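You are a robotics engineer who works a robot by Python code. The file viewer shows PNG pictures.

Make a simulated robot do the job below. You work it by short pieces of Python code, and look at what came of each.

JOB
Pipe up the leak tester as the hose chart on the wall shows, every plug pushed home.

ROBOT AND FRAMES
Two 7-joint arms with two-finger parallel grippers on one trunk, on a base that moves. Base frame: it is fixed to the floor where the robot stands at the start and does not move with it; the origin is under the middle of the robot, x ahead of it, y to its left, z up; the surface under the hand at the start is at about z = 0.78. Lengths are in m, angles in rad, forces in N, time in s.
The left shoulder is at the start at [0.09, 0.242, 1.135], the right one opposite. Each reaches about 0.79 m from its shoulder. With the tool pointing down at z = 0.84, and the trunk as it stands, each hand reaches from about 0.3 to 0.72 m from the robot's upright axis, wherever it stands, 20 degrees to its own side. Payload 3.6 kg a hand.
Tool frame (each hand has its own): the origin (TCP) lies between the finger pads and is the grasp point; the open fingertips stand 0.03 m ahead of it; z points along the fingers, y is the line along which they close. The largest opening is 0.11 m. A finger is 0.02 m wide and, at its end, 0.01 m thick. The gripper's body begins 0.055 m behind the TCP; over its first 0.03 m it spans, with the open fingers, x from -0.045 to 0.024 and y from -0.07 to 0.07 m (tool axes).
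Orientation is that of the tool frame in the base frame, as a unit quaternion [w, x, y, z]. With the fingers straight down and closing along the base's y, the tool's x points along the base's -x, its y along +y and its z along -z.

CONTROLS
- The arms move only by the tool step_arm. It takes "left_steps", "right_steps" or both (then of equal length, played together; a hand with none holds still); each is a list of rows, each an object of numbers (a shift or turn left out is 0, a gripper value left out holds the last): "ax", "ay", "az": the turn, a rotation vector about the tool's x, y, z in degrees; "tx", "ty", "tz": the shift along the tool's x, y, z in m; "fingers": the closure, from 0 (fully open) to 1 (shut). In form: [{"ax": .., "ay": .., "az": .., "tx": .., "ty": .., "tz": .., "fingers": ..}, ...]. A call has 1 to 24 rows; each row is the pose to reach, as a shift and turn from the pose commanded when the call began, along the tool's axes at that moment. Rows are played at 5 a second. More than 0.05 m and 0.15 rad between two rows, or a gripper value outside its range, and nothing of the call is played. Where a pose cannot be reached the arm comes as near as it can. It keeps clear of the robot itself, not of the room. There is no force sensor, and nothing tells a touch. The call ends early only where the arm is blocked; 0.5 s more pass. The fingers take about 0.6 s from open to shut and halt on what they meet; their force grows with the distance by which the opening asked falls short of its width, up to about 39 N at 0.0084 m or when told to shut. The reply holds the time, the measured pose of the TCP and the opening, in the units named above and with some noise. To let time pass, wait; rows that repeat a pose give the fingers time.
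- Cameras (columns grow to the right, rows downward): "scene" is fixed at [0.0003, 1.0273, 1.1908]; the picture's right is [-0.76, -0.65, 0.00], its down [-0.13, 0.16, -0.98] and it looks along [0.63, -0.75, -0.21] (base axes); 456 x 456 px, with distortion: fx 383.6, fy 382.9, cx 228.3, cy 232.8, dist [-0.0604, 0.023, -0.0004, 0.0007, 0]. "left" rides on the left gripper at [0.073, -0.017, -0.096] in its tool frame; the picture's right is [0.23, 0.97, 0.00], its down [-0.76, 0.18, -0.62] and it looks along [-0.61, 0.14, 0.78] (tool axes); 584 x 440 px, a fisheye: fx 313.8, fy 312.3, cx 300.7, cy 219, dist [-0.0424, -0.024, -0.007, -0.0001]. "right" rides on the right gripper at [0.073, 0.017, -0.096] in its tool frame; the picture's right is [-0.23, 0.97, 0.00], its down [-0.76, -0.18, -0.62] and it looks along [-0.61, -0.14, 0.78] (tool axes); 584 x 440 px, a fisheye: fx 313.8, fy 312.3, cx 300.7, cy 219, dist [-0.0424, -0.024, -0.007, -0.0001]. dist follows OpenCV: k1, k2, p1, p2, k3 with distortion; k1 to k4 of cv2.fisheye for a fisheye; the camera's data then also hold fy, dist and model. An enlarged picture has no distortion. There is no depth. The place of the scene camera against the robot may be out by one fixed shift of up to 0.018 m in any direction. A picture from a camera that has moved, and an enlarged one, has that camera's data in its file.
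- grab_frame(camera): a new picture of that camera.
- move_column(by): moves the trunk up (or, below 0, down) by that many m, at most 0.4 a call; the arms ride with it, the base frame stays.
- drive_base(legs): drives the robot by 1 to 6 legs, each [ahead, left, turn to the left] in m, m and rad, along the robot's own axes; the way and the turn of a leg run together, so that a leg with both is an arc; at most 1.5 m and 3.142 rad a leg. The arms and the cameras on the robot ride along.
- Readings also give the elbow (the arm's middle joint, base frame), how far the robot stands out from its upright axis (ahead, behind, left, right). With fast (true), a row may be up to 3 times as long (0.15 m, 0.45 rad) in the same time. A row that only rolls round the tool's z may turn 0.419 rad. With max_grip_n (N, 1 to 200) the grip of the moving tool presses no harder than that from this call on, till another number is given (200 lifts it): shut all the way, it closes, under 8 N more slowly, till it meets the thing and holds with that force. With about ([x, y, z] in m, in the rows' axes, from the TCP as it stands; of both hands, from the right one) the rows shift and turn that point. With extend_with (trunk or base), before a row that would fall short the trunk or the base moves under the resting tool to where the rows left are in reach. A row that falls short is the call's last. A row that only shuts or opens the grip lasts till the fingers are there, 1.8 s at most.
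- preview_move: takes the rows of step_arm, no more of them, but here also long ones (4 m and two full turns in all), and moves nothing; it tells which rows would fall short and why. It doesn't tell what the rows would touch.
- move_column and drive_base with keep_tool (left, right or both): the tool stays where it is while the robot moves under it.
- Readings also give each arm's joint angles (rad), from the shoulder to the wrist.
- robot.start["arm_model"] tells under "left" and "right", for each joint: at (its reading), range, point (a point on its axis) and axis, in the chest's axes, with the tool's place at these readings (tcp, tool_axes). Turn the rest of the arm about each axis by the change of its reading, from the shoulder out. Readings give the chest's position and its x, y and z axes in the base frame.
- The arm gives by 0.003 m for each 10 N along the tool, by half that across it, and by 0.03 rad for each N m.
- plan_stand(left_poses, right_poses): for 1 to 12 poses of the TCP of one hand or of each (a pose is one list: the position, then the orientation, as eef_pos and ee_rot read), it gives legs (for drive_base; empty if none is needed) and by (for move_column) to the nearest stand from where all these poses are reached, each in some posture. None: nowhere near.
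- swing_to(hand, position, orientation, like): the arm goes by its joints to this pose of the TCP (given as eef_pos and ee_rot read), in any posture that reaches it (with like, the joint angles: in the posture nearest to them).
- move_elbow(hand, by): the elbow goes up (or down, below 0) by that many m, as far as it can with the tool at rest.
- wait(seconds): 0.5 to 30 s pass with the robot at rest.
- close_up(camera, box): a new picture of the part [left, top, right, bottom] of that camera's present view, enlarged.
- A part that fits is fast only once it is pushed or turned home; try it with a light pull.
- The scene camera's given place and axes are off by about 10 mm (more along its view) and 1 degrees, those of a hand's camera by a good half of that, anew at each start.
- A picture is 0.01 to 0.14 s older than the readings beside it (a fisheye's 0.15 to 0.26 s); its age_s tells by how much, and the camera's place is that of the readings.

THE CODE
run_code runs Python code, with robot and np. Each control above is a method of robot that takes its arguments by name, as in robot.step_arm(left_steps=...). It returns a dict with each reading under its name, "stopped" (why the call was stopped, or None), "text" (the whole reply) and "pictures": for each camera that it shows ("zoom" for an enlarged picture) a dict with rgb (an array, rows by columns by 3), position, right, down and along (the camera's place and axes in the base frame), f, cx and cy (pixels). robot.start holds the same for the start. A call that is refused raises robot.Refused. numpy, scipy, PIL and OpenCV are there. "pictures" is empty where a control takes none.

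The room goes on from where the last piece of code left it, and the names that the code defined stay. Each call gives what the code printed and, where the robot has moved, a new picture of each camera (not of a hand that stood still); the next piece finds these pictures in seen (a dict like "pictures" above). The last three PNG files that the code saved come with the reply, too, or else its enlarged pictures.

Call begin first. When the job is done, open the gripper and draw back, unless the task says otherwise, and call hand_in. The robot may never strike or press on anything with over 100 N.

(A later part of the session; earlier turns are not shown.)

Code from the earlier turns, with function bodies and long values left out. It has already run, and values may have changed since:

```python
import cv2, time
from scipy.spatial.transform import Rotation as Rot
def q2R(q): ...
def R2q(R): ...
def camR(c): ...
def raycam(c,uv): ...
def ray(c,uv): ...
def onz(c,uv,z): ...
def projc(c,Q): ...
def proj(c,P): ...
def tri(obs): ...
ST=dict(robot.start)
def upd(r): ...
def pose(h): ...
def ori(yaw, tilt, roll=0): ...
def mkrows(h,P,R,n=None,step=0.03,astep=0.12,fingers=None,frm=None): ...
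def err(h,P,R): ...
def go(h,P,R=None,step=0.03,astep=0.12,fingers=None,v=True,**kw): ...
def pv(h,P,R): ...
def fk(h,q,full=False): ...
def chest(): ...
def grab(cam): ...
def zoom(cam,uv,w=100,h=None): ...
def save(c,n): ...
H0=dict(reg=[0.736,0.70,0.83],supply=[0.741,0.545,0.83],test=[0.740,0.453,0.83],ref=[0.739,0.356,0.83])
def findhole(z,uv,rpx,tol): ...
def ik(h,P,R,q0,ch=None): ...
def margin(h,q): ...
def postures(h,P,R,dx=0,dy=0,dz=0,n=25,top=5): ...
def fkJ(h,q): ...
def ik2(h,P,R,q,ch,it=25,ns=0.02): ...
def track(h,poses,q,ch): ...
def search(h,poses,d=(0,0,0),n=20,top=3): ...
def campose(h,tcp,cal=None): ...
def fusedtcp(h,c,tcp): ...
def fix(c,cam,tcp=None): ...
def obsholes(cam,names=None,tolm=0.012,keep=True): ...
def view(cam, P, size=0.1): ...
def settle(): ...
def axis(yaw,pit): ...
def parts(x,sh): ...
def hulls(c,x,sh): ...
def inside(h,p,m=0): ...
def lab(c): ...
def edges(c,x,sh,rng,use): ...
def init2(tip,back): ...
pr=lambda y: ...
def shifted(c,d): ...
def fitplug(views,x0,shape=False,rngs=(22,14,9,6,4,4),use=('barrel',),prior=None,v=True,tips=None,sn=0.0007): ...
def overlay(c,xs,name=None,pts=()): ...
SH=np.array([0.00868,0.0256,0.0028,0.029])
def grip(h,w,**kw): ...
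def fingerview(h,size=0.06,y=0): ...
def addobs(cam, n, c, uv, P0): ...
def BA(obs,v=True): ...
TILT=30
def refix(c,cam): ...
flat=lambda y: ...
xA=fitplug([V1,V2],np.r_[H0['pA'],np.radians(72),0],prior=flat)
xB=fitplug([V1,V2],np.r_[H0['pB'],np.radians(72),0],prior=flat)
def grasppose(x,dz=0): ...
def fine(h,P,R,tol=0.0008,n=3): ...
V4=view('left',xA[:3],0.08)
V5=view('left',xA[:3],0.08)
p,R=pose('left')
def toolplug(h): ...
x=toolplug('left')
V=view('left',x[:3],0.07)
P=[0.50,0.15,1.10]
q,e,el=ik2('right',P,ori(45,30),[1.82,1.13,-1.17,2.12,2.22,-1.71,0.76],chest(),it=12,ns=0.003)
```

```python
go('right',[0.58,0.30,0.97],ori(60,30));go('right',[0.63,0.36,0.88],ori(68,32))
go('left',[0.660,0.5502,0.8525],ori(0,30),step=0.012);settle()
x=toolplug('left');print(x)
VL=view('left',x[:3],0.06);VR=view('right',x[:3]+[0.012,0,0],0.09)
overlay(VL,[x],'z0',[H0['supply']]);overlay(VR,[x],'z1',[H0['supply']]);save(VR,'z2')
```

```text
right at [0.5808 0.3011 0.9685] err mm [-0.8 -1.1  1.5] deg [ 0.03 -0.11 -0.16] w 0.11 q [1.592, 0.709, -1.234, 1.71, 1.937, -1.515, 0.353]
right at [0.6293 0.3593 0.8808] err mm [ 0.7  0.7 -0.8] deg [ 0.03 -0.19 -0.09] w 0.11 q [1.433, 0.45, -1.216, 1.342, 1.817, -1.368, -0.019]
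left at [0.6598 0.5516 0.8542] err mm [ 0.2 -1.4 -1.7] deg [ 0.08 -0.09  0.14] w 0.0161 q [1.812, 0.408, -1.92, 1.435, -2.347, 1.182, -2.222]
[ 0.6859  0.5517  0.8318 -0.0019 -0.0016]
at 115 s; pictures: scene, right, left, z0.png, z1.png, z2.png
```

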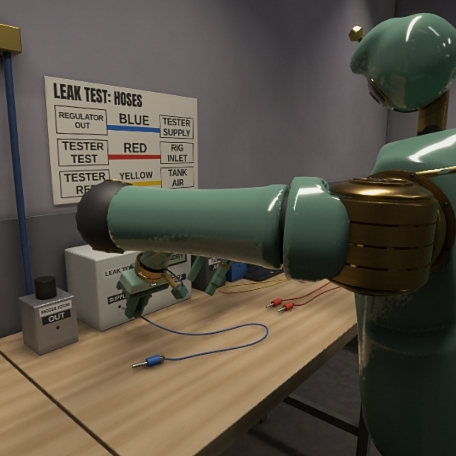

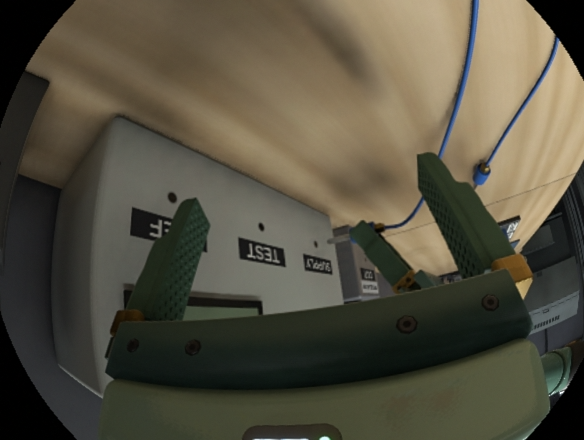

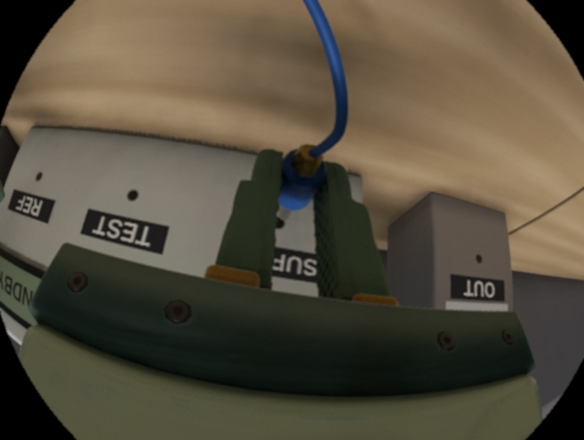

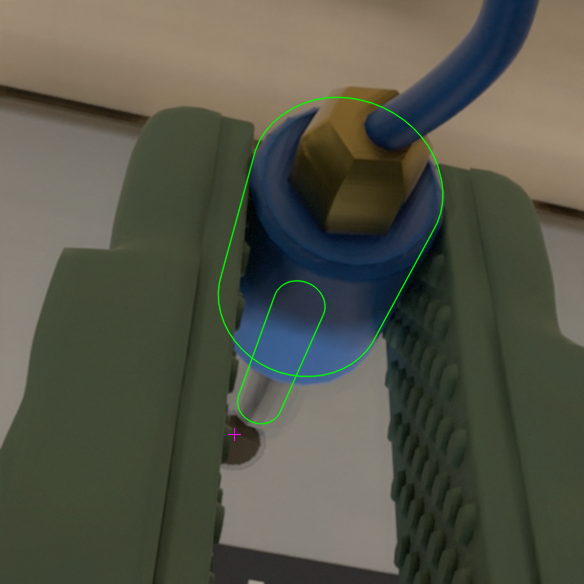

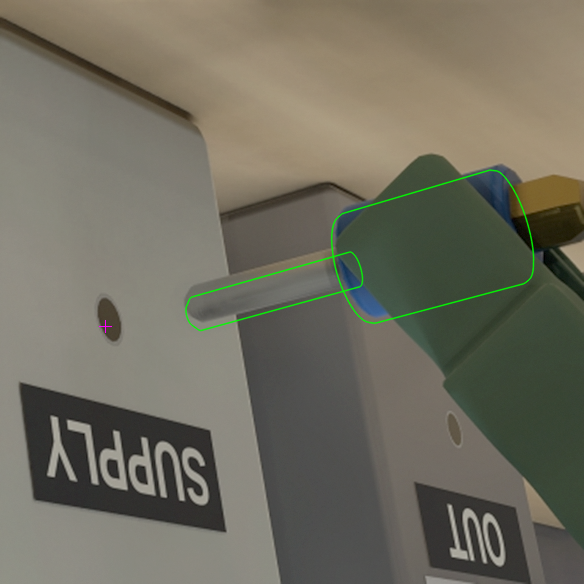

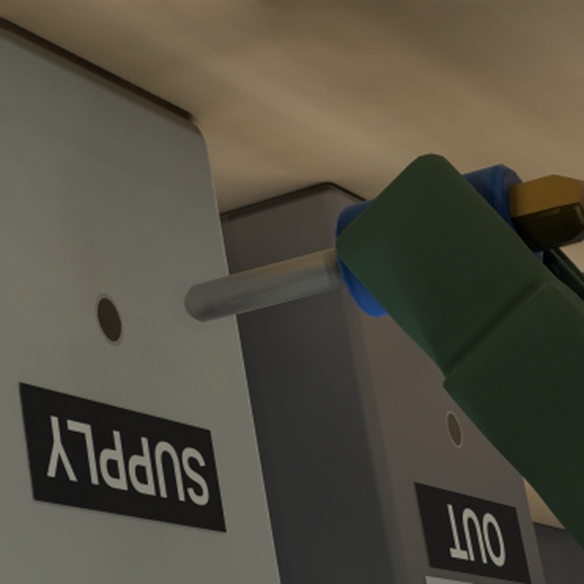

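```python
def enh(im,lo=1,hi=99.5):
    a,b=np.percentile(im,[lo,hi]); return np.clip((im.astype(np.float32)-a)/(b-a)*255,0,255).astype(np.uint8)
def crop(c,cen,half,k=4,grid=10):
    x0,y0=int(cen[0]-half),int(cen[1]-half); x0=int(np.clip(x0,0,c['rgb'].shape[1]-2*half));y0=int(np.clip(y0,0,c['rgb'].shape[0]-2*half))
    im=cv2.resize(enh(c['rgb'][y0:y0+2*half,x0:x0+2*half]),None,fx=k,fy=k,interpolation=cv2.INTER_CUBIC)
    for v in range((x0//grid+1)*grid,x0+2*half,grid):
        u=int((v-x0+0.5)*k); cv2.line(im,(u,0),(u,6),(255,255,0),1)
        if v%(2*grid)==0: cv2.putText(im,str(v),(u-12,18),0,0.38,(255,255,0),1)
    for v in range((y0//grid+1)*grid,y0+2*half,grid):
        u=int((v-y0+0.5)*k); cv2.line(im,(0,u),(6,u),(255,255,0),1)
        if v%(2*grid)==0: cv2.putText(im,str(v),(8,u+4),0,0.38,(255,255,0),1)
    return im,(lambda uv:(np.array(uv)-[x0,y0]+0.5)*k-0.5)
def drawcirc(im,m,c,cen,a,r,col):
    u=np.cross([0,0,1.],a);u/=np.linalg.norm(u);w=np.cross(a,u);t=np.linspace(0,2*np.pi,40)
    uv=m(proj(c,cen+r*(np.outer(np.cos(t),u)+np.outer(np.sin(t),w))))
    for p in uv: cv2.circle(im,(int(round(p[0])),int(round(p[1]))),1,col,-1)
def drawpin(im,m,c,x,col=(0,255,0)):
    uv=m(hulls(c,x,SH)['pin'][1])
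    for p,q in zip(uv,np.roll(uv,-1,0)):
        l=np.linalg.norm(q-p)
        for s in np.arange(0,l,9): z=p+(q-p)*s/max(l,1e-6); cv2.circle(im,(int(round(z[0])),int(round(z[1]))),1,col,-1)
SH[2]=0.003
im,m=crop(VL,(260,415),70);drawpin(im,m,VL,x);drawcirc(im,m,VL,H0['supply'],np.array([1.,0,0]),0.0036,(255,0,255));save(im,'z0')
im,m=crop(VR,(220,300),145,2,20);save(im,'z1')
zb=findhole(VR,proj(VR,H0['supply']),24,40);print(zb,VR['f'],np.linalg.norm(VR['position']-H0['supply']))
```

```text
(np.float64(7.562428296821393), (108.88642120361328, 319.294677734375), (19.612993240356445, 43.444026947021484, 163.86672973632812)) 2111.7 0.35076003702697917
at 115 s; pictures: z0.png, z1.png
```

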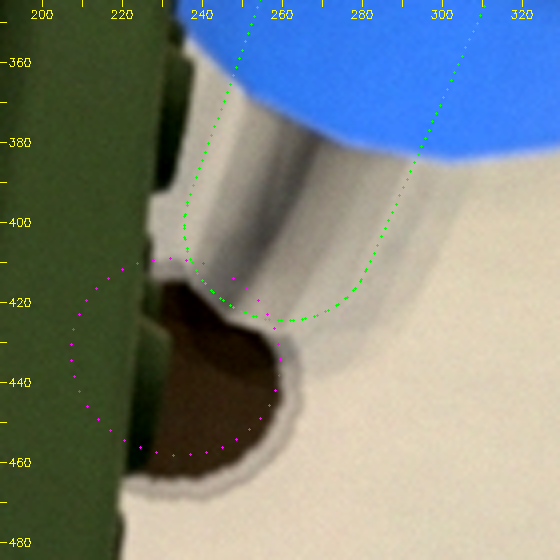

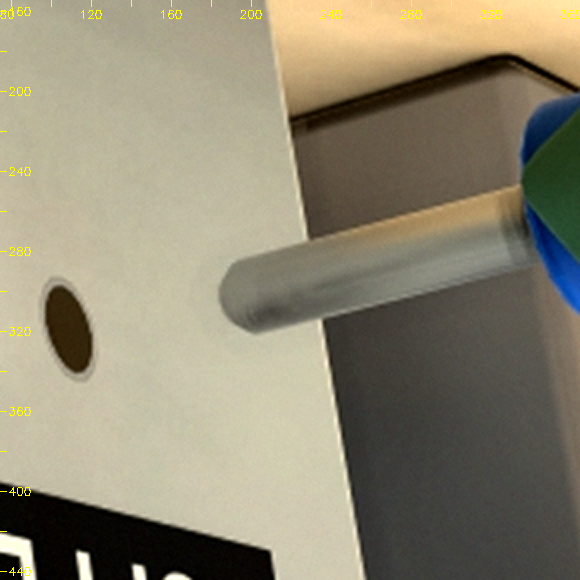

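```python
SH[2]=0.0031
def rel(h,d,n=None,step=0.003,rot=None,hold=0,**kw):
    p,R=pose(h); d=np.array(d,float); n=n or max(1,int(np.ceil(np.linalg.norm(d)/step)))
    R2=R if rot is None else Rot.from_rotvec(np.radians(rot)).as_matrix()@R
    rows=mkrows(h,p+d,R2,n=n); rows+=[dict(rows[-1]) for i in range(hold)]
    r=upd(robot.step_arm(**{h+'_steps':rows},**kw)); print(h,'moved',((pose(h)[0]-p)*1000).round(1),'at',pose(h)[0],'w',ST[h+'_width']); return r
def look(h,name,raw=False):
    o='right' if h=='left' else 'left'; x=toolplug(h); Hh=H0[name]
    A=view(h,x[:3],0.06);B=view(o,(x[:3]+Hh)/2-[0.008,0,0],0.08)
    tip=x[:3]+SH[3]*axis(*x[3:]); print('tip-hole by readings mm',((tip-Hh)*1000).round(1))
    im,m=crop(A,proj(A,Hh)*0.5+0.5*proj(A,tip if tip[0]<Hh[0] else Hh),72);drawpin(im,m,A,x);drawcirc(im,m,A,Hh,np.array([1.,0,0]),0.0036,(255,0,255));save(im,'z0')
    im,m=crop(B,proj(B,(x[:3]+Hh)/2),146,2,20);drawpin(im,m,B,x);drawcirc(im,m,B,Hh,np.array([1.,0,0]),0.0036,(255,0,255));save(im,'z1')
    save(enh(B['rgb'],0.2,99.8),'z2')
    return A,B
rel('left',[0.012,-0.0013,-0.0008]);settle()
VL,VR=look('left','supply')
```

```text
left moved [12.7 -1.   0. ] at [0.6726 0.5507 0.8543] w 0.0161
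tip-hole by readings mm [-2.7  0.2  1.7]
at 117 s; pictures: scene, left, z0.png, z1.png, z2.png
```

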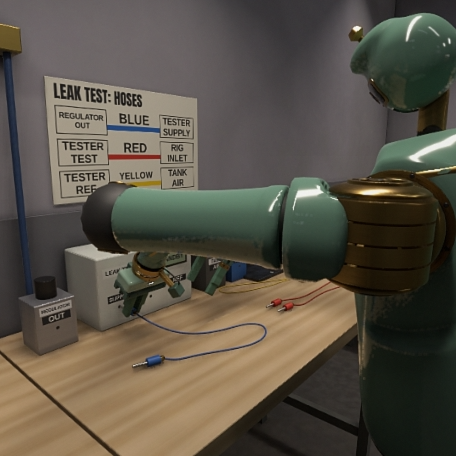

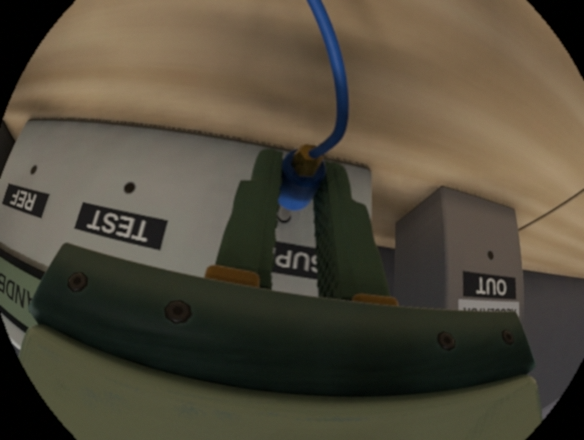

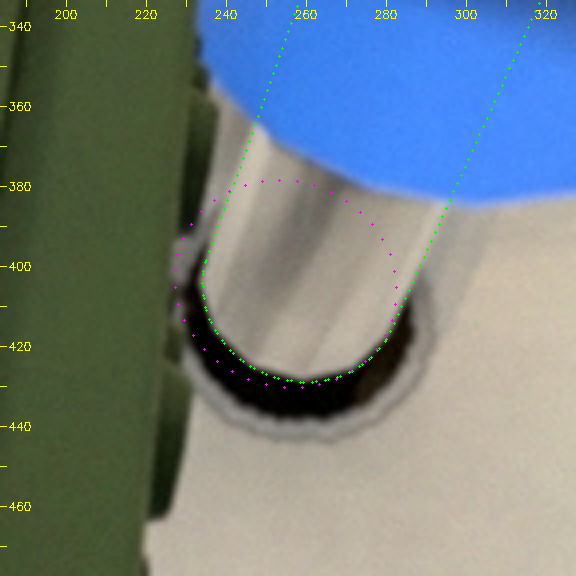

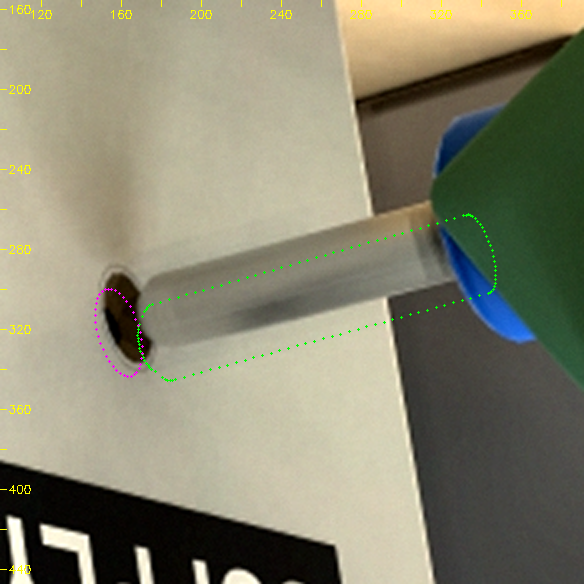

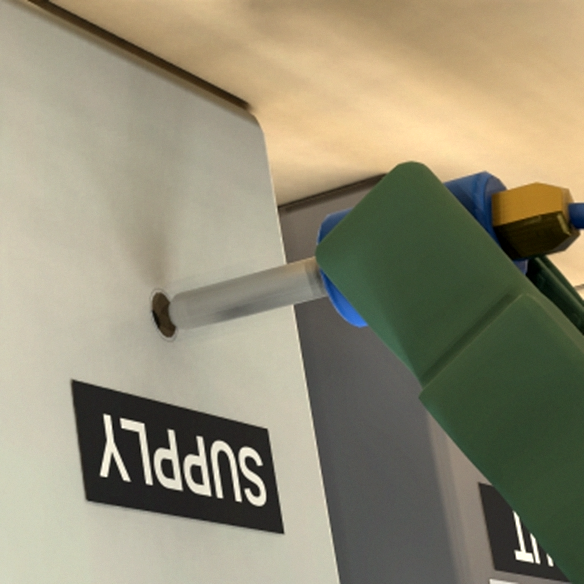

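```python
rel('left',[0.018,0,0],step=0.002);settle()
VL,VR=look('left','supply')
```

```text
left moved [15.9 -0.9 -1.6] at [0.6884 0.5496 0.8526] w 0.0161
tip-hole by readings mm [13.2 -0.6 -0.1]
at 120 s; pictures: scene, left, z0.png, z1.png, z2.png
```

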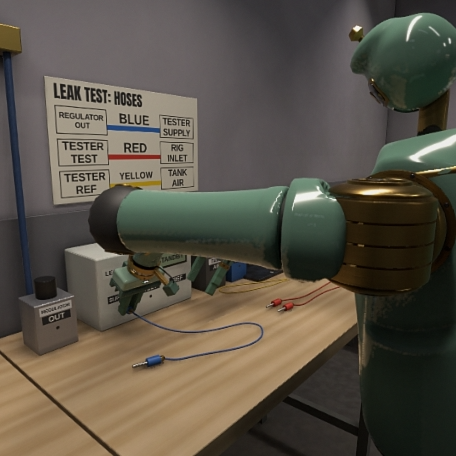

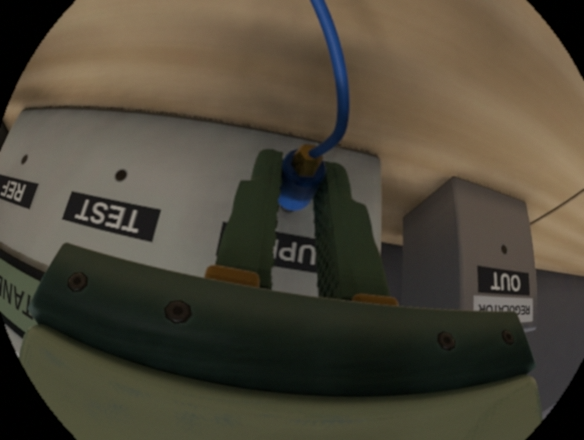

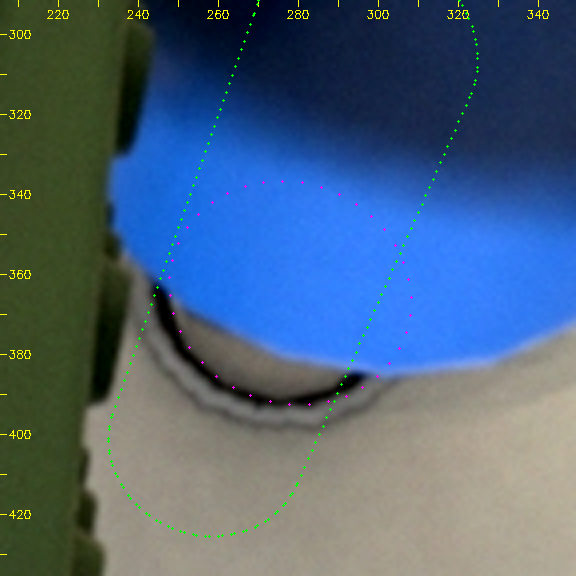

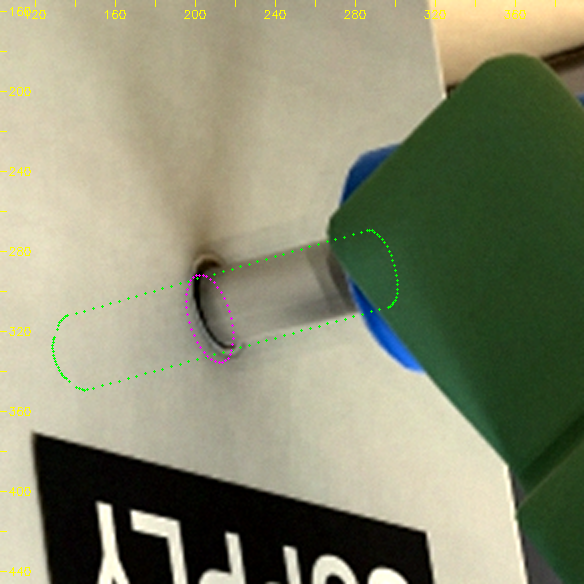

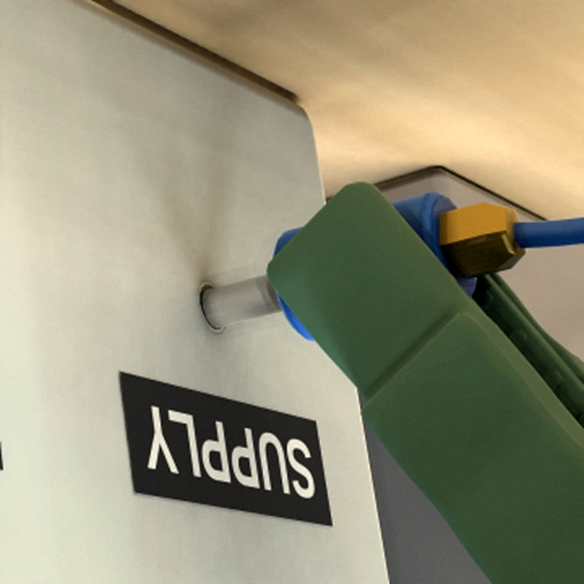

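```python
rel('left',[0.013,0,0],step=0.002);settle()
VL,VR=look('left','supply')
```

```text
left moved [ 8.6  0.8 -0.3] at [0.6971 0.5504 0.8523] w 0.0161
tip-hole by readings mm [21.8  0.4 -0.6]
at 122 s; pictures: scene, left, z0.png, z1.png, z2.png
```

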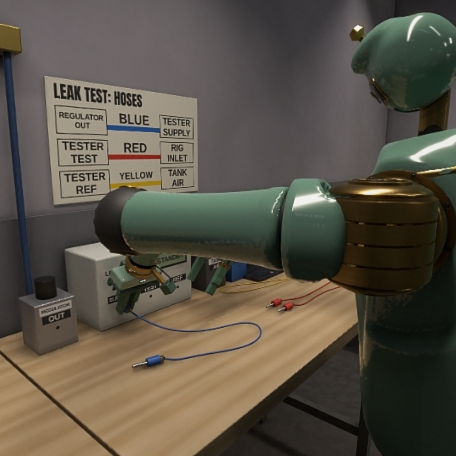

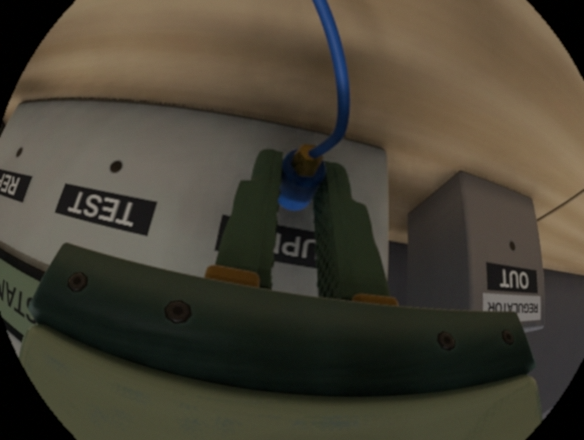

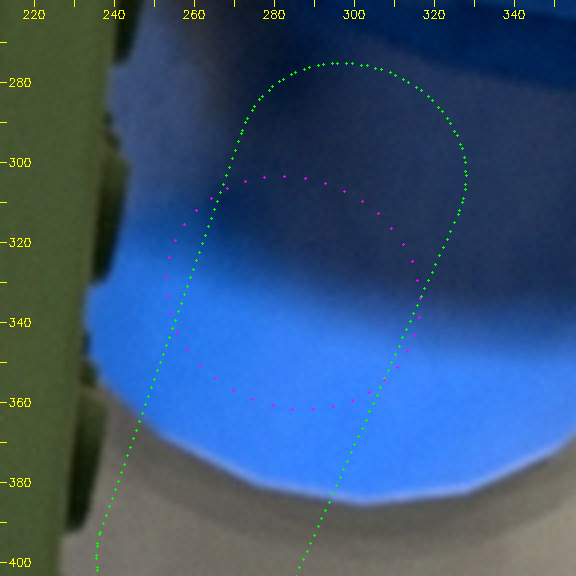

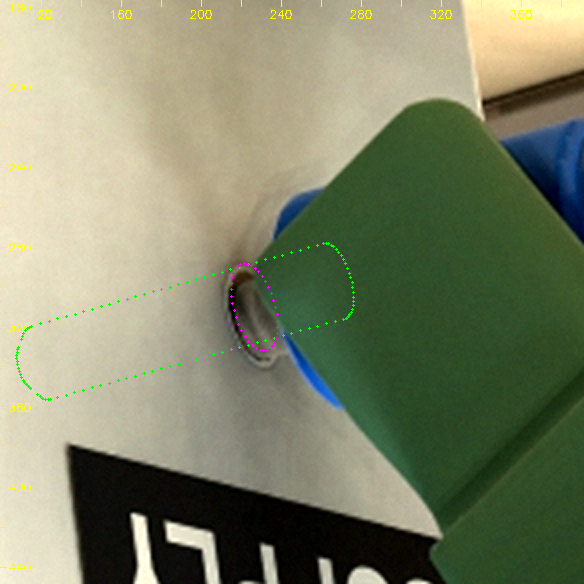

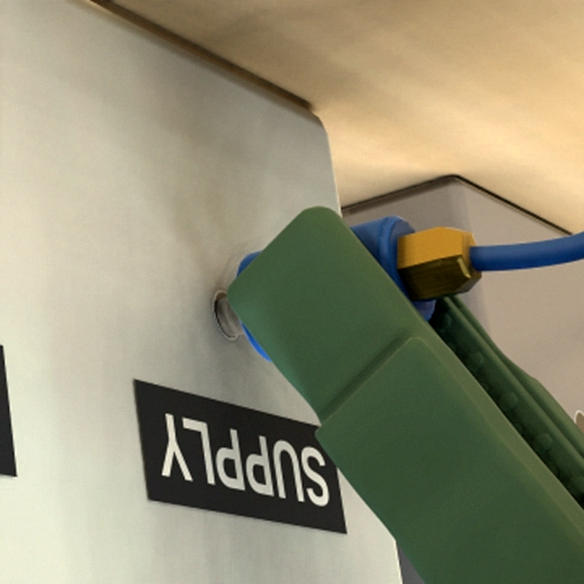

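```python
rel('left',[0.004,0,0],step=0.001);settle();print(pose('left')[0],Rot.from_matrix(pose('left')[1]@ori(0,30).T).as_rotvec(degrees=True))
VL,VR=look('left','supply')
```

```text
left moved [4.2 0.1 0.5] at [0.7013 0.5505 0.8528] w 0.0161
[0.7014 0.5505 0.8528] [0.0514 0.5654 0.2511]
tip-hole by readings mm [26.1  0.5 -0.1]
at 124 s; pictures: scene, left, z0.png, z1.png, z2.png
```

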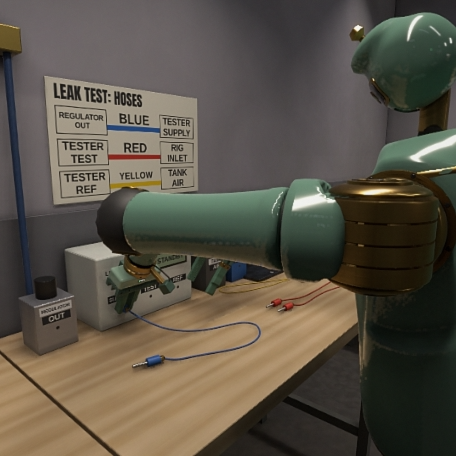

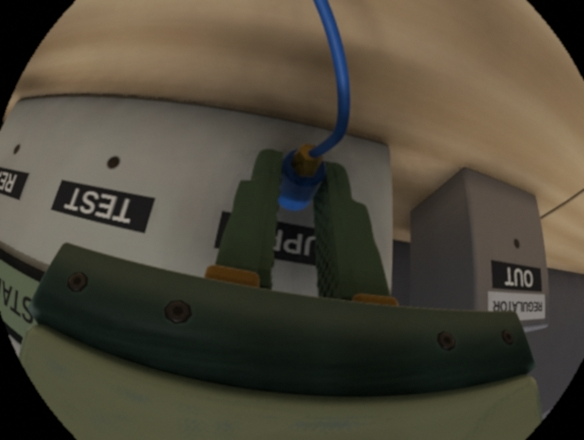

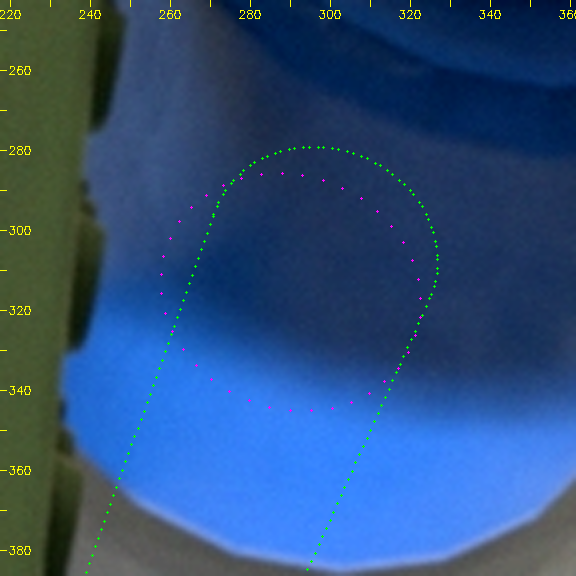

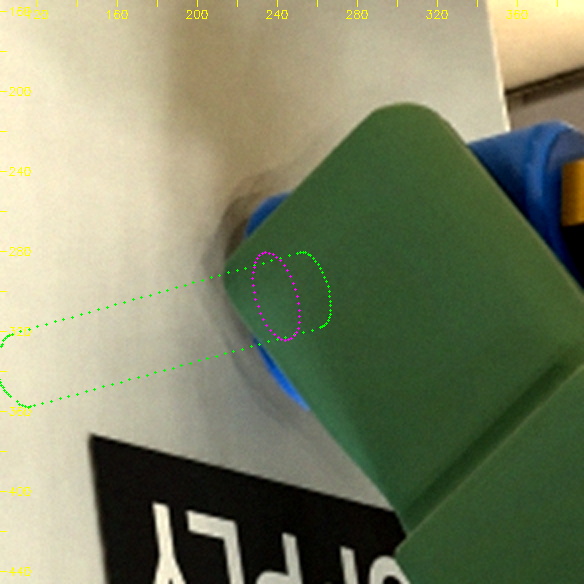

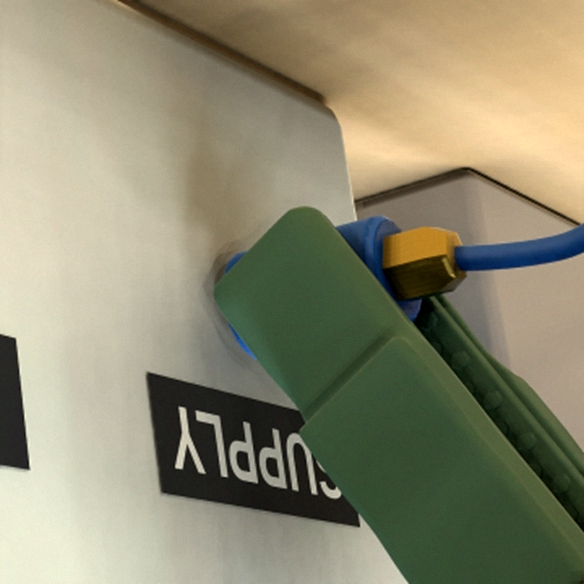

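```python
def holepx(h,n):
    # sideways hole seen by the working hand: a precise gauge of the hand's travel
    o=obsholes(h,[n],keep=False); 
    if n not in o: return None
    return raycam(o[n]['c'],o[n]['uv'])
def gaugex(h,n,d):
    p,R=campose(h,pose(h)); v=R@d; Hh=H0[n]; s=(Hh[1]-p[1])/v[1]; return (Hh[0]-v[0]*s)-p[0]+pose(h)[0][0]
for i in range(3):
    rel('left',[0.002,0,0],step=0.001);settle();cp,cR=chest();print(pose('left')[0],'fk',cp+cR@fk('left',ST['left_joint angles'])[0],Rot.from_matrix(pose('left')[1]@ori(0,30).T).as_rotvec(degrees=True))
VL,VR=look('left','supply')
```

```text
left moved [ 1.7 -0.4  0.3] at [0.7031 0.5501 0.8531] w 0.0161
[0.7031 0.5501 0.8531] fk [0.7032 0.5505 0.8544] [0.0514 0.5654 0.2511]
left moved [0.1 0.  0.1] at [0.7032 0.5501 0.8532] w 0.0161
[0.7032 0.5501 0.8532] fk [0.7034 0.5493 0.8533] [-0.0593  0.5654  0.2214]
left moved [0. 0. 0.] at [0.7032 0.5501 0.8532] w 0.0161
[0.7032 0.5501 0.8533] fk [0.7039 0.5497 0.8537] [-0.0593  0.6763  0.2215]
tip-hole by readings mm [27.8  0.   0.3]
at 128 s; pictures: scene, z0.png, z1.png, z2.png
```

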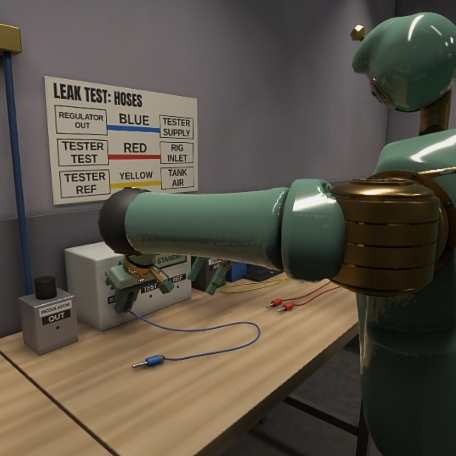

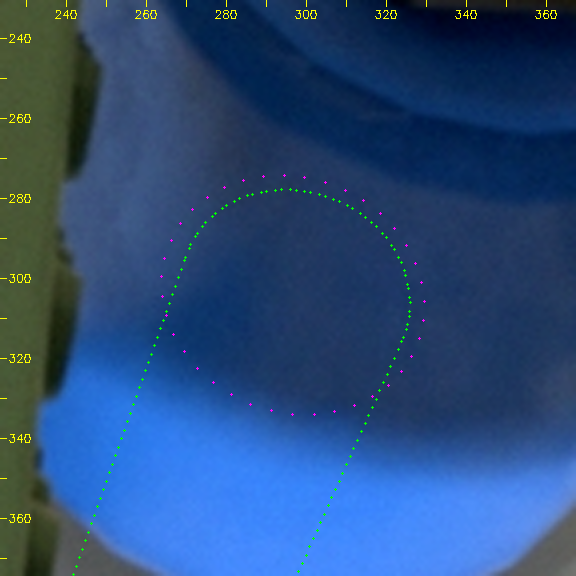

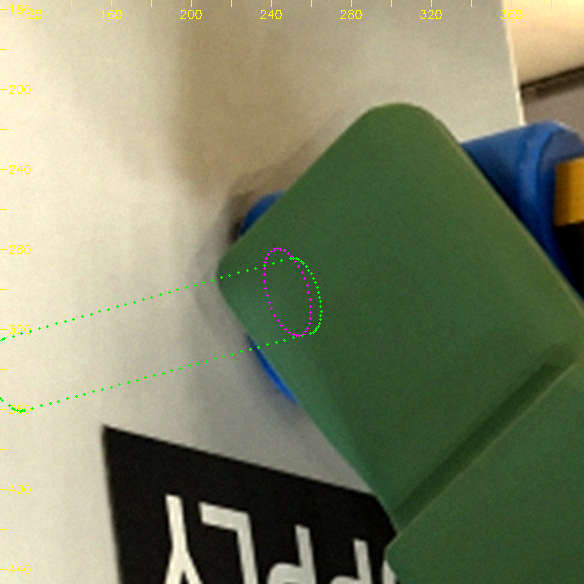

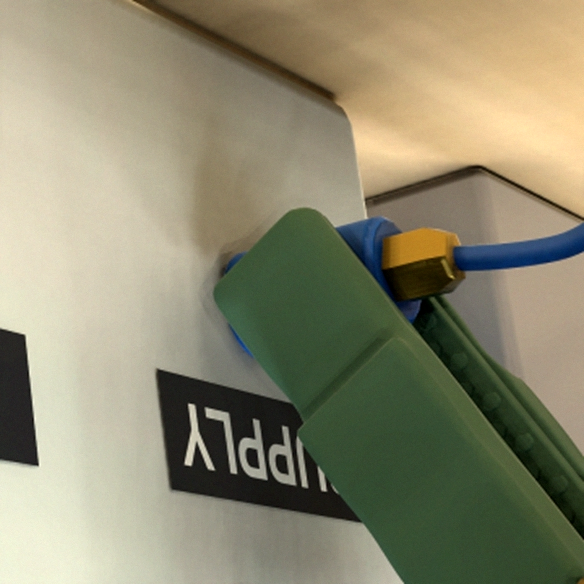

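```python
def state(h):
    cp,cR=chest();print('   ',pose(h)[0],'fk',cp+cR@fk(h,ST[h+'_joint angles'])[0],Rot.from_matrix(pose(h)[1]@ori(0,TILT).T).as_rotvec(degrees=True).round(2),'chest',cp,ST['robot x, y, heading'])
state('left')
for i in range(4):
    rel('left',[-0.002,0,0],step=0.001);settle();state('left')
    if pose('left')[0][0]<0.7022: break
VL,VR=look('left','supply')
```

```text
[0.7032 0.5501 0.8533] fk [0.7039 0.5497 0.8537] [-0.06  0.68  0.22] chest [0.0764 0.4285 1.1185] [0.0009, 0.43, -0.003]
left moved [ 0.   0.  -0.1] at [0.7032 0.5501 0.8532] w 0.0161
    [0.7032 0.5501 0.8532] fk [0.7033 0.5491 0.8531] [-0.06  0.68  0.22] chest [0.0769 0.4284 1.1185] [0.0009, 0.4299, -0.005]
left moved [ 0.   0.  -0.1] at [0.7032 0.5501 0.8531] w 0.0161
    [0.7032 0.5501 0.8531] fk [0.7037 0.5507 0.8522] [-0.03  0.57  0.11] chest [0.0776 0.4293 1.1173] [0.0009, 0.43, -0.003]
left moved [-0.1  0.  -0.1] at [0.7031 0.5501 0.853 ] w 0.0161
    [0.7031 0.5501 0.853 ] fk [0.7035 0.5499 0.8541] [0.08 0.34 0.14] chest [0.0781 0.429  1.1189] [0.0009, 0.43, -0.003]
left moved [-0.1  0.  -0.2] at [0.703  0.5501 0.8528] w 0.0161
    [0.703  0.5502 0.8528] fk [0.7037 0.5494 0.853 ] [-0.03  0.2   0.11] chest [0.0792 0.4282 1.1182] [0.001, 0.4299, -0.005]
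tip-hole by readings mm [27.8  0.   0.2]
at 133 s; pictures: scene, z0.png, z1.png, z2.png
```

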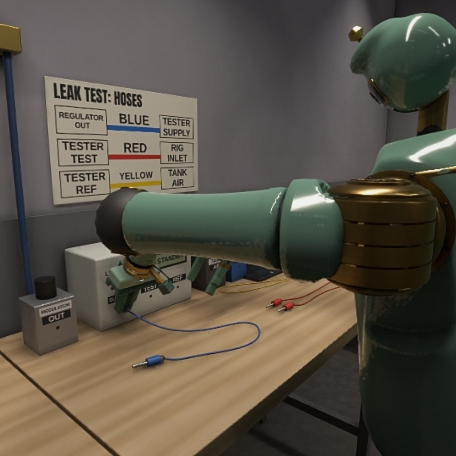

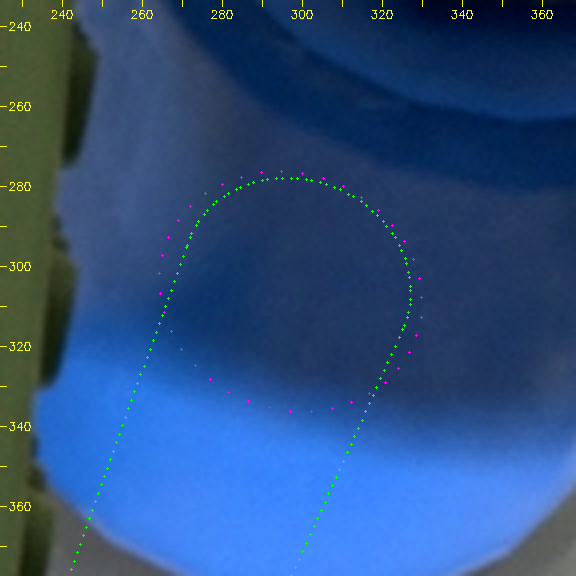

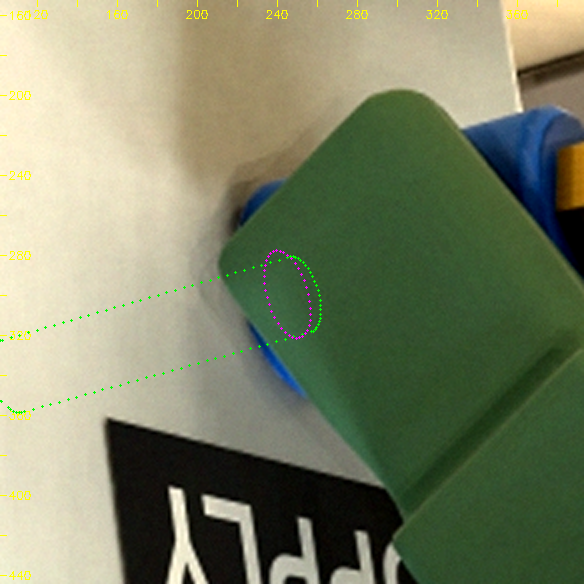

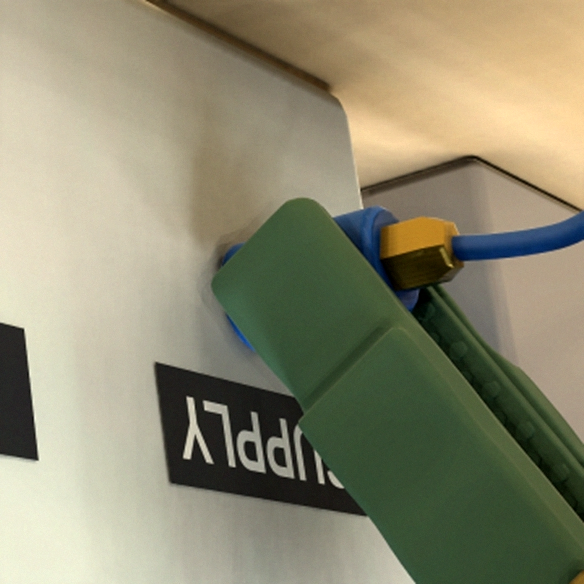

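```python
rel('left',[-0.004,0,0],step=0.001);settle();state('left')
rel('left',[0.001,0,0],step=0.001);settle();state('left')
grip('left',0.03);settle();state('left')
rel('left',[-0.012,0,0.035],step=0.006);settle()
def seat(cam,name,fn='z0',size=0.07):
    Hh=H0[name]; c=view(cam,Hh-[0.012,0,0],size); x=fitplug([c],np.r_[Hh,0,0],prior=lambda y:[(y[1]-Hh[1])/0.0003,(y[2]-Hh[2])/0.0003],rngs=(12,8,5,4),sn=0.001)
    print(name,'gap mm',round((Hh[0]-x[0])*1000,2)); save(enh(c['rgb'],0.2,99.8),fn); return c,x
c,x=seat('right','supply');overlay(c,[x],'z1');
```

```text
left moved [-0.1  0.  -0.2] at [0.7029 0.5502 0.8526] w 0.0161
    [0.7029 0.5503 0.8526] fk [0.7033 0.5501 0.8516] [-0.03 -0.27  0.11] chest [0.08   0.4281 1.1175] [0.001, 0.4299, -0.005]
left moved [0.  0.  0.1] at [0.7029 0.5503 0.8527] w 0.0161
    [0.7029 0.5502 0.8527] fk [0.7029 0.5495 0.853 ] [-0.03 -0.13  0.11] chest [0.079  0.4281 1.1185] [0.0009, 0.43, -0.003]
    [0.7014 0.5495 0.8539] fk [0.7015 0.5496 0.8541] [-0.03 -0.02  0.11] chest [0.0784 0.428  1.1185] [0.0009, 0.4299, -0.005]
left moved [-11.8   0.4  34.1] at [0.6896 0.5499 0.888 ] w 0.0303
front [0.7303 0.5503 0.8299] yaw,pitch [-3.44  0.46] +- [2.28 0.72] tip [0.7593 0.5485 0.8301]  n [76] med px 0.1 shift mm [-0.  -0.4  0.3]
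supply gap mm -0.21
at 139 s; pictures: scene, left, z0.png, z1.png
```

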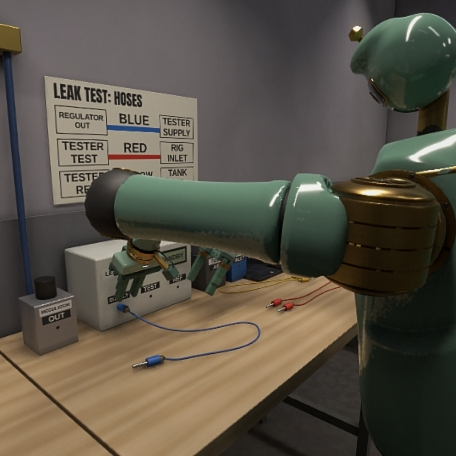

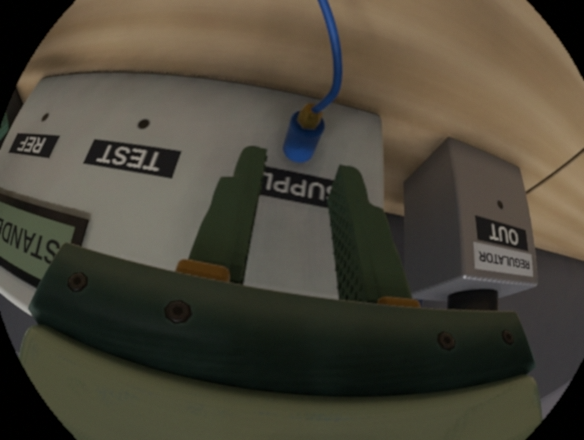

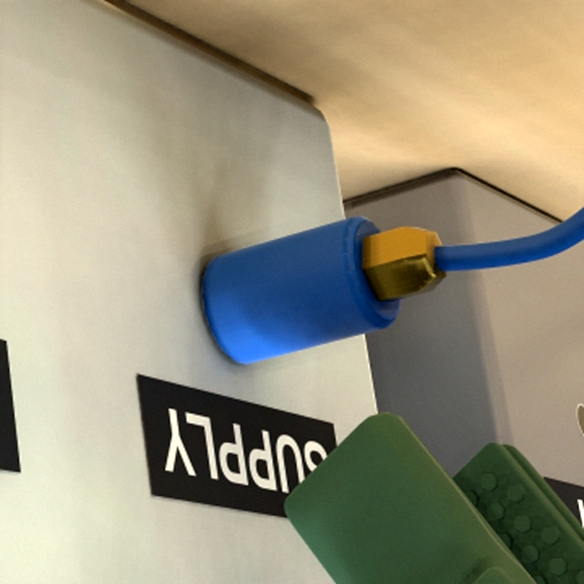

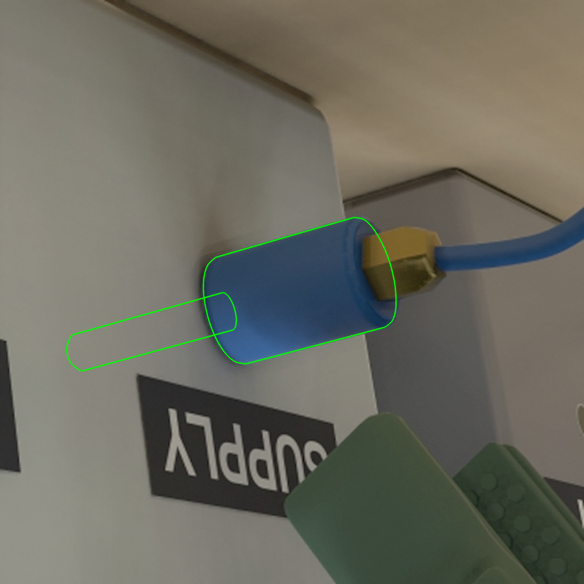

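```python
go('right',[0.62,0.28,0.92],ori(68,32))
go('left',[0.62,0.58,0.91],ori(10,30))
P,R=grasppose(xB,0.07);go('left',P,R,fingers=1-0.03/0.11);settle()
V1=view('left',xB[:3],0.10);x=fitplug([V1],xB,prior=flat);overlay(V1,[x],'z0')
```

```text
right at [0.6199 0.2803 0.9201] err mm [ 0.1 -0.3 -0.1] deg [-0.12 -0.02  0.04] w 0.11 q [1.463, 0.651, -1.157, 1.459, 1.965, -1.473, -0.054]
left at [0.6204 0.5796 0.912 ] err mm [-0.4  0.4 -2. ] deg [-0.29 -0.14  0.06] w 0.0303 q [1.984, 0.511, -1.957, 1.686, -2.37, 1.388, -2.053]
left at [0.5231 0.5985 0.8802] err mm [0.7 0.3 1.5] deg [0.19 0.48 0.05] w 0.0303 q [1.936, 0.382, -1.984, 1.738, -2.436, 2.009, -1.197]
front [0.5329 0.6257 0.7886] yaw,pitch [72.03  0.03] +- [0.33 0.29] tip [0.5418 0.6533 0.7886]  n [59] med px 0.06 shift mm [-0.  -0.   0.4]
at 145 s; pictures: scene, right, left, z0.png
```

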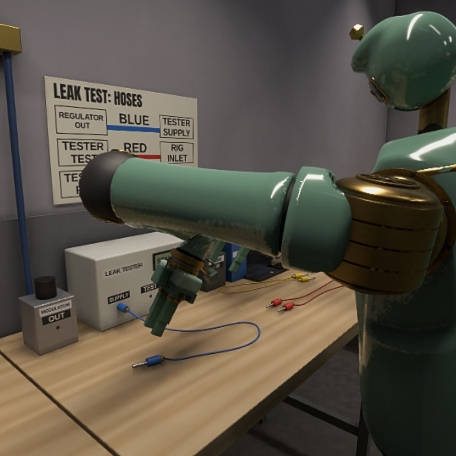

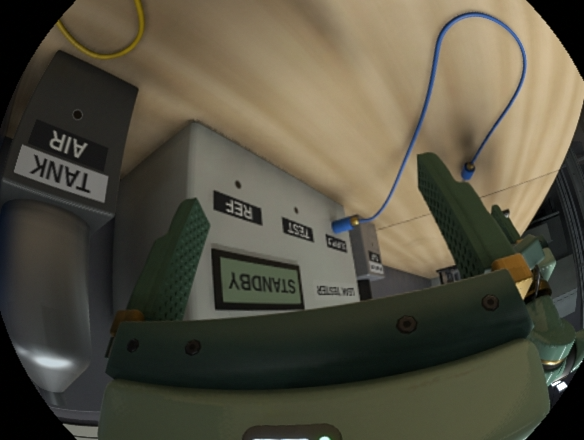

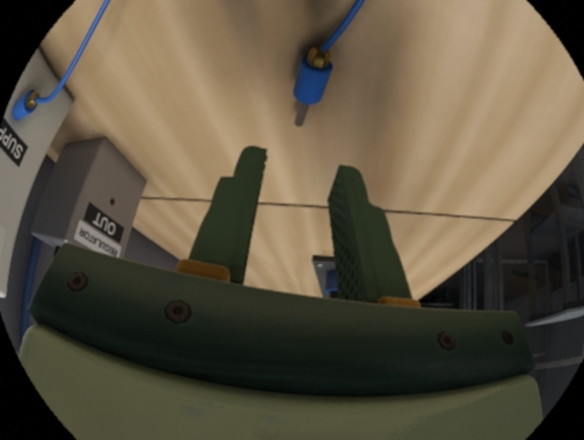

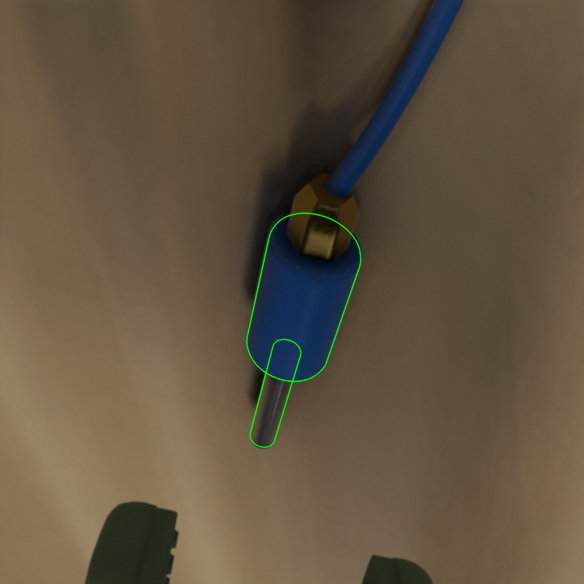

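```python
def pick(h,x):
    P,R=grasppose(x)
    go(h,P+[0,0,0.022],R,step=0.015);settle()
    c=view(h,x[:3],0.08);x=fitplug([c],x,prior=flat);P,R=grasppose(x)
    go(h,P+[0,0,0.006],R,step=0.006);settle();go(h,P,R,step=0.003);settle()
    c=view(h,x[:3],0.08);x2=fitplug([c],x,prior=flat);overlay(c,[x2],'z0')
    p,Rt=c['tcp'];p=p+c['shift'];a=axis(x2[3],0);d=x2[:3]-p
    print('front ahead of TCP',d@a,'side',d@np.cross([0,0,1],a),'below',-d[2])
    return x2,(d@a,-d[2])
def closeon(h):
    grip(h,0);settle();print('width',ST[h+'_width'])
    x=toolplug(h);c=view(h,x[:3],0.07);overlay(c,[x],'z1')
BACK=0.027
xB,G=pick('left',x);closeon('left')
if 0.014<ST['left_width']<0.019:
    p,R=pose('left');go('left',p+[0,0,0.045],R,step=0.01)
```

```text
left at [0.5256 0.6013 0.8331] err mm [-1.  -1.3  0.6] deg [ 0.08 -0.39 -0.22] w 0.0303 q [1.834, 0.36, -2.014, 1.67, -2.468, 1.939, -1.155]
front [0.5327 0.6252 0.7887] yaw,pitch [72.33 -0.  ] +- [0.22 0.28] tip [0.5415 0.6528 0.7887]  n [75] med px 0.46 shift mm [ 0.   0.  -0.1]
left at [0.5238 0.6004 0.8169] err mm [ 0.7 -0.9  0.8] deg [0.15 0.11 0.06] w 0.0303 q [1.796, 0.36, -2.007, 1.665, -2.51, 1.934, -1.136]
left at [0.5252 0.5977 0.8121] err mm [-0.7  1.8 -0.4] deg [-0.04 -0.13 -0.19] w 0.0303 q [1.785, 0.347, -2.011, 1.646, -2.506, 1.932, -1.136]
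front [0.5327 0.6235 0.7889] yaw,pitch [72.36 -0.02] +- [0.21 0.28] tip [0.5415 0.6512 0.7889]  n [68] med px 0.03 shift mm [ 0.   0.  -1.2]
front ahead of TCP 0.027063300357442227 side 0.0011309108766959937 below 0.02301156144809624
width 0.0161
left at [0.5258 0.5977 0.8583] err mm [-0.2 -0.9  0.2] deg [0. 0. 0.] w 0.0161 q [1.892, 0.365, -1.997, 1.7, -2.449, 1.99, -1.178]
at 153 s; pictures: scene, left, z0.png, z1.png
```

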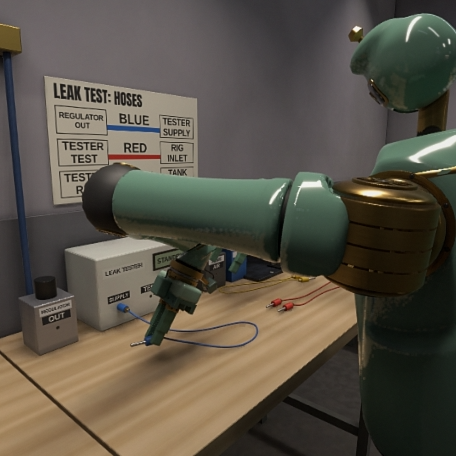

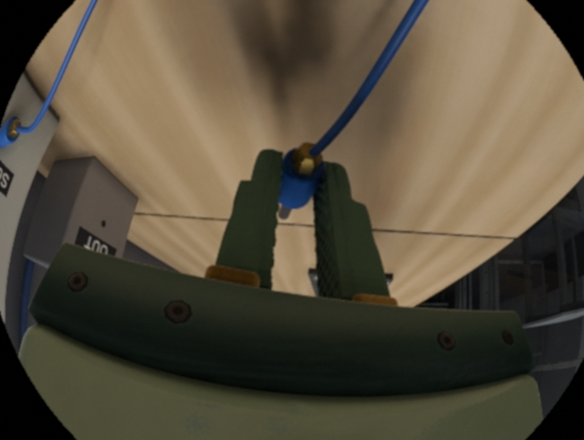

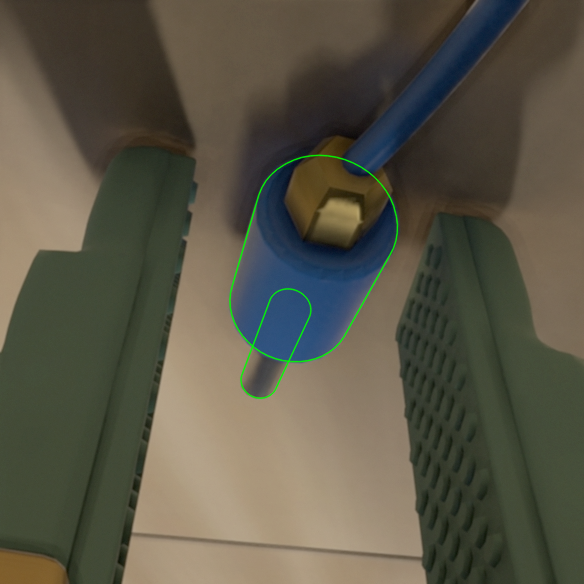

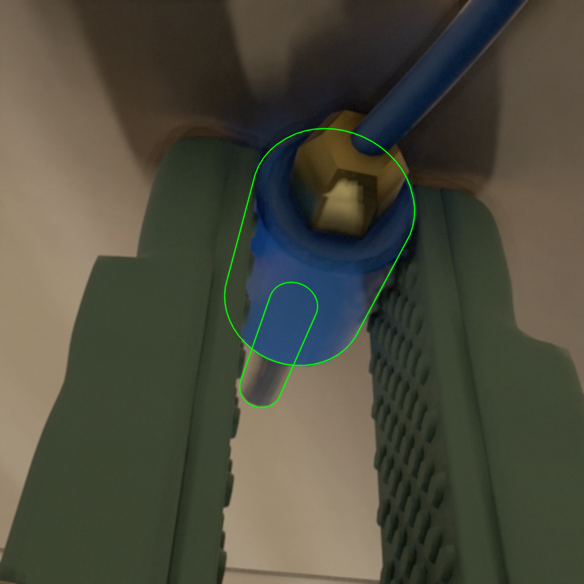

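```python
def toolplug(h):
    p,R=pose(h); a=R@np.array([-np.cos(np.radians(TILT)),0,np.sin(np.radians(TILT))]); up=R@np.array([-np.sin(np.radians(TILT)),0,-np.cos(np.radians(TILT))])
    f=p+G[0]*a-G[1]*up; return np.r_[f,np.arctan2(a[1],a[0]),np.arcsin(a[2])]
def prepose(name,gap): return H0[name]+[-gap-SH[3]-G[0],0,G[1]]
G=(0.0268,0.0228)
go('left',[0.61,0.70,0.858],ori(0,30),step=0.015,astep=0.08)
go('right',[0.63,0.47,0.895],ori(70,30))
go('left',prepose('reg',0.015),ori(0,30),step=0.012);settle()
VL,VR=look('left','reg')
```

```text
left at [0.6105 0.7009 0.8564] err mm [-0.5 -0.9  1.6] deg [0.11 0.02 0.03] w 0.0162 q [1.934, 0.85, -2.068, 1.758, -2.34, 1.037, -2.265]
right at [0.631  0.4703 0.8956] err mm [-1.  -0.3 -0.6] deg [ 0.03 -0.01  0.15] w 0.11 q [1.522, 0.143, -1.278, 1.115, 1.778, -1.389, 0.065]
left at [0.6586 0.7049 0.8527] err mm [0.6 0.5 0. ] deg [ 0.14  0.02 -0.08] w 0.0162 q [1.881, 0.745, -2.032, 1.513, -2.199, 0.969, -2.405]
tip-hole by readings mm [-15.7  -0.7   0.3]
at 161 s; pictures: scene, right, left, z0.png, z1.png, z2.png
```

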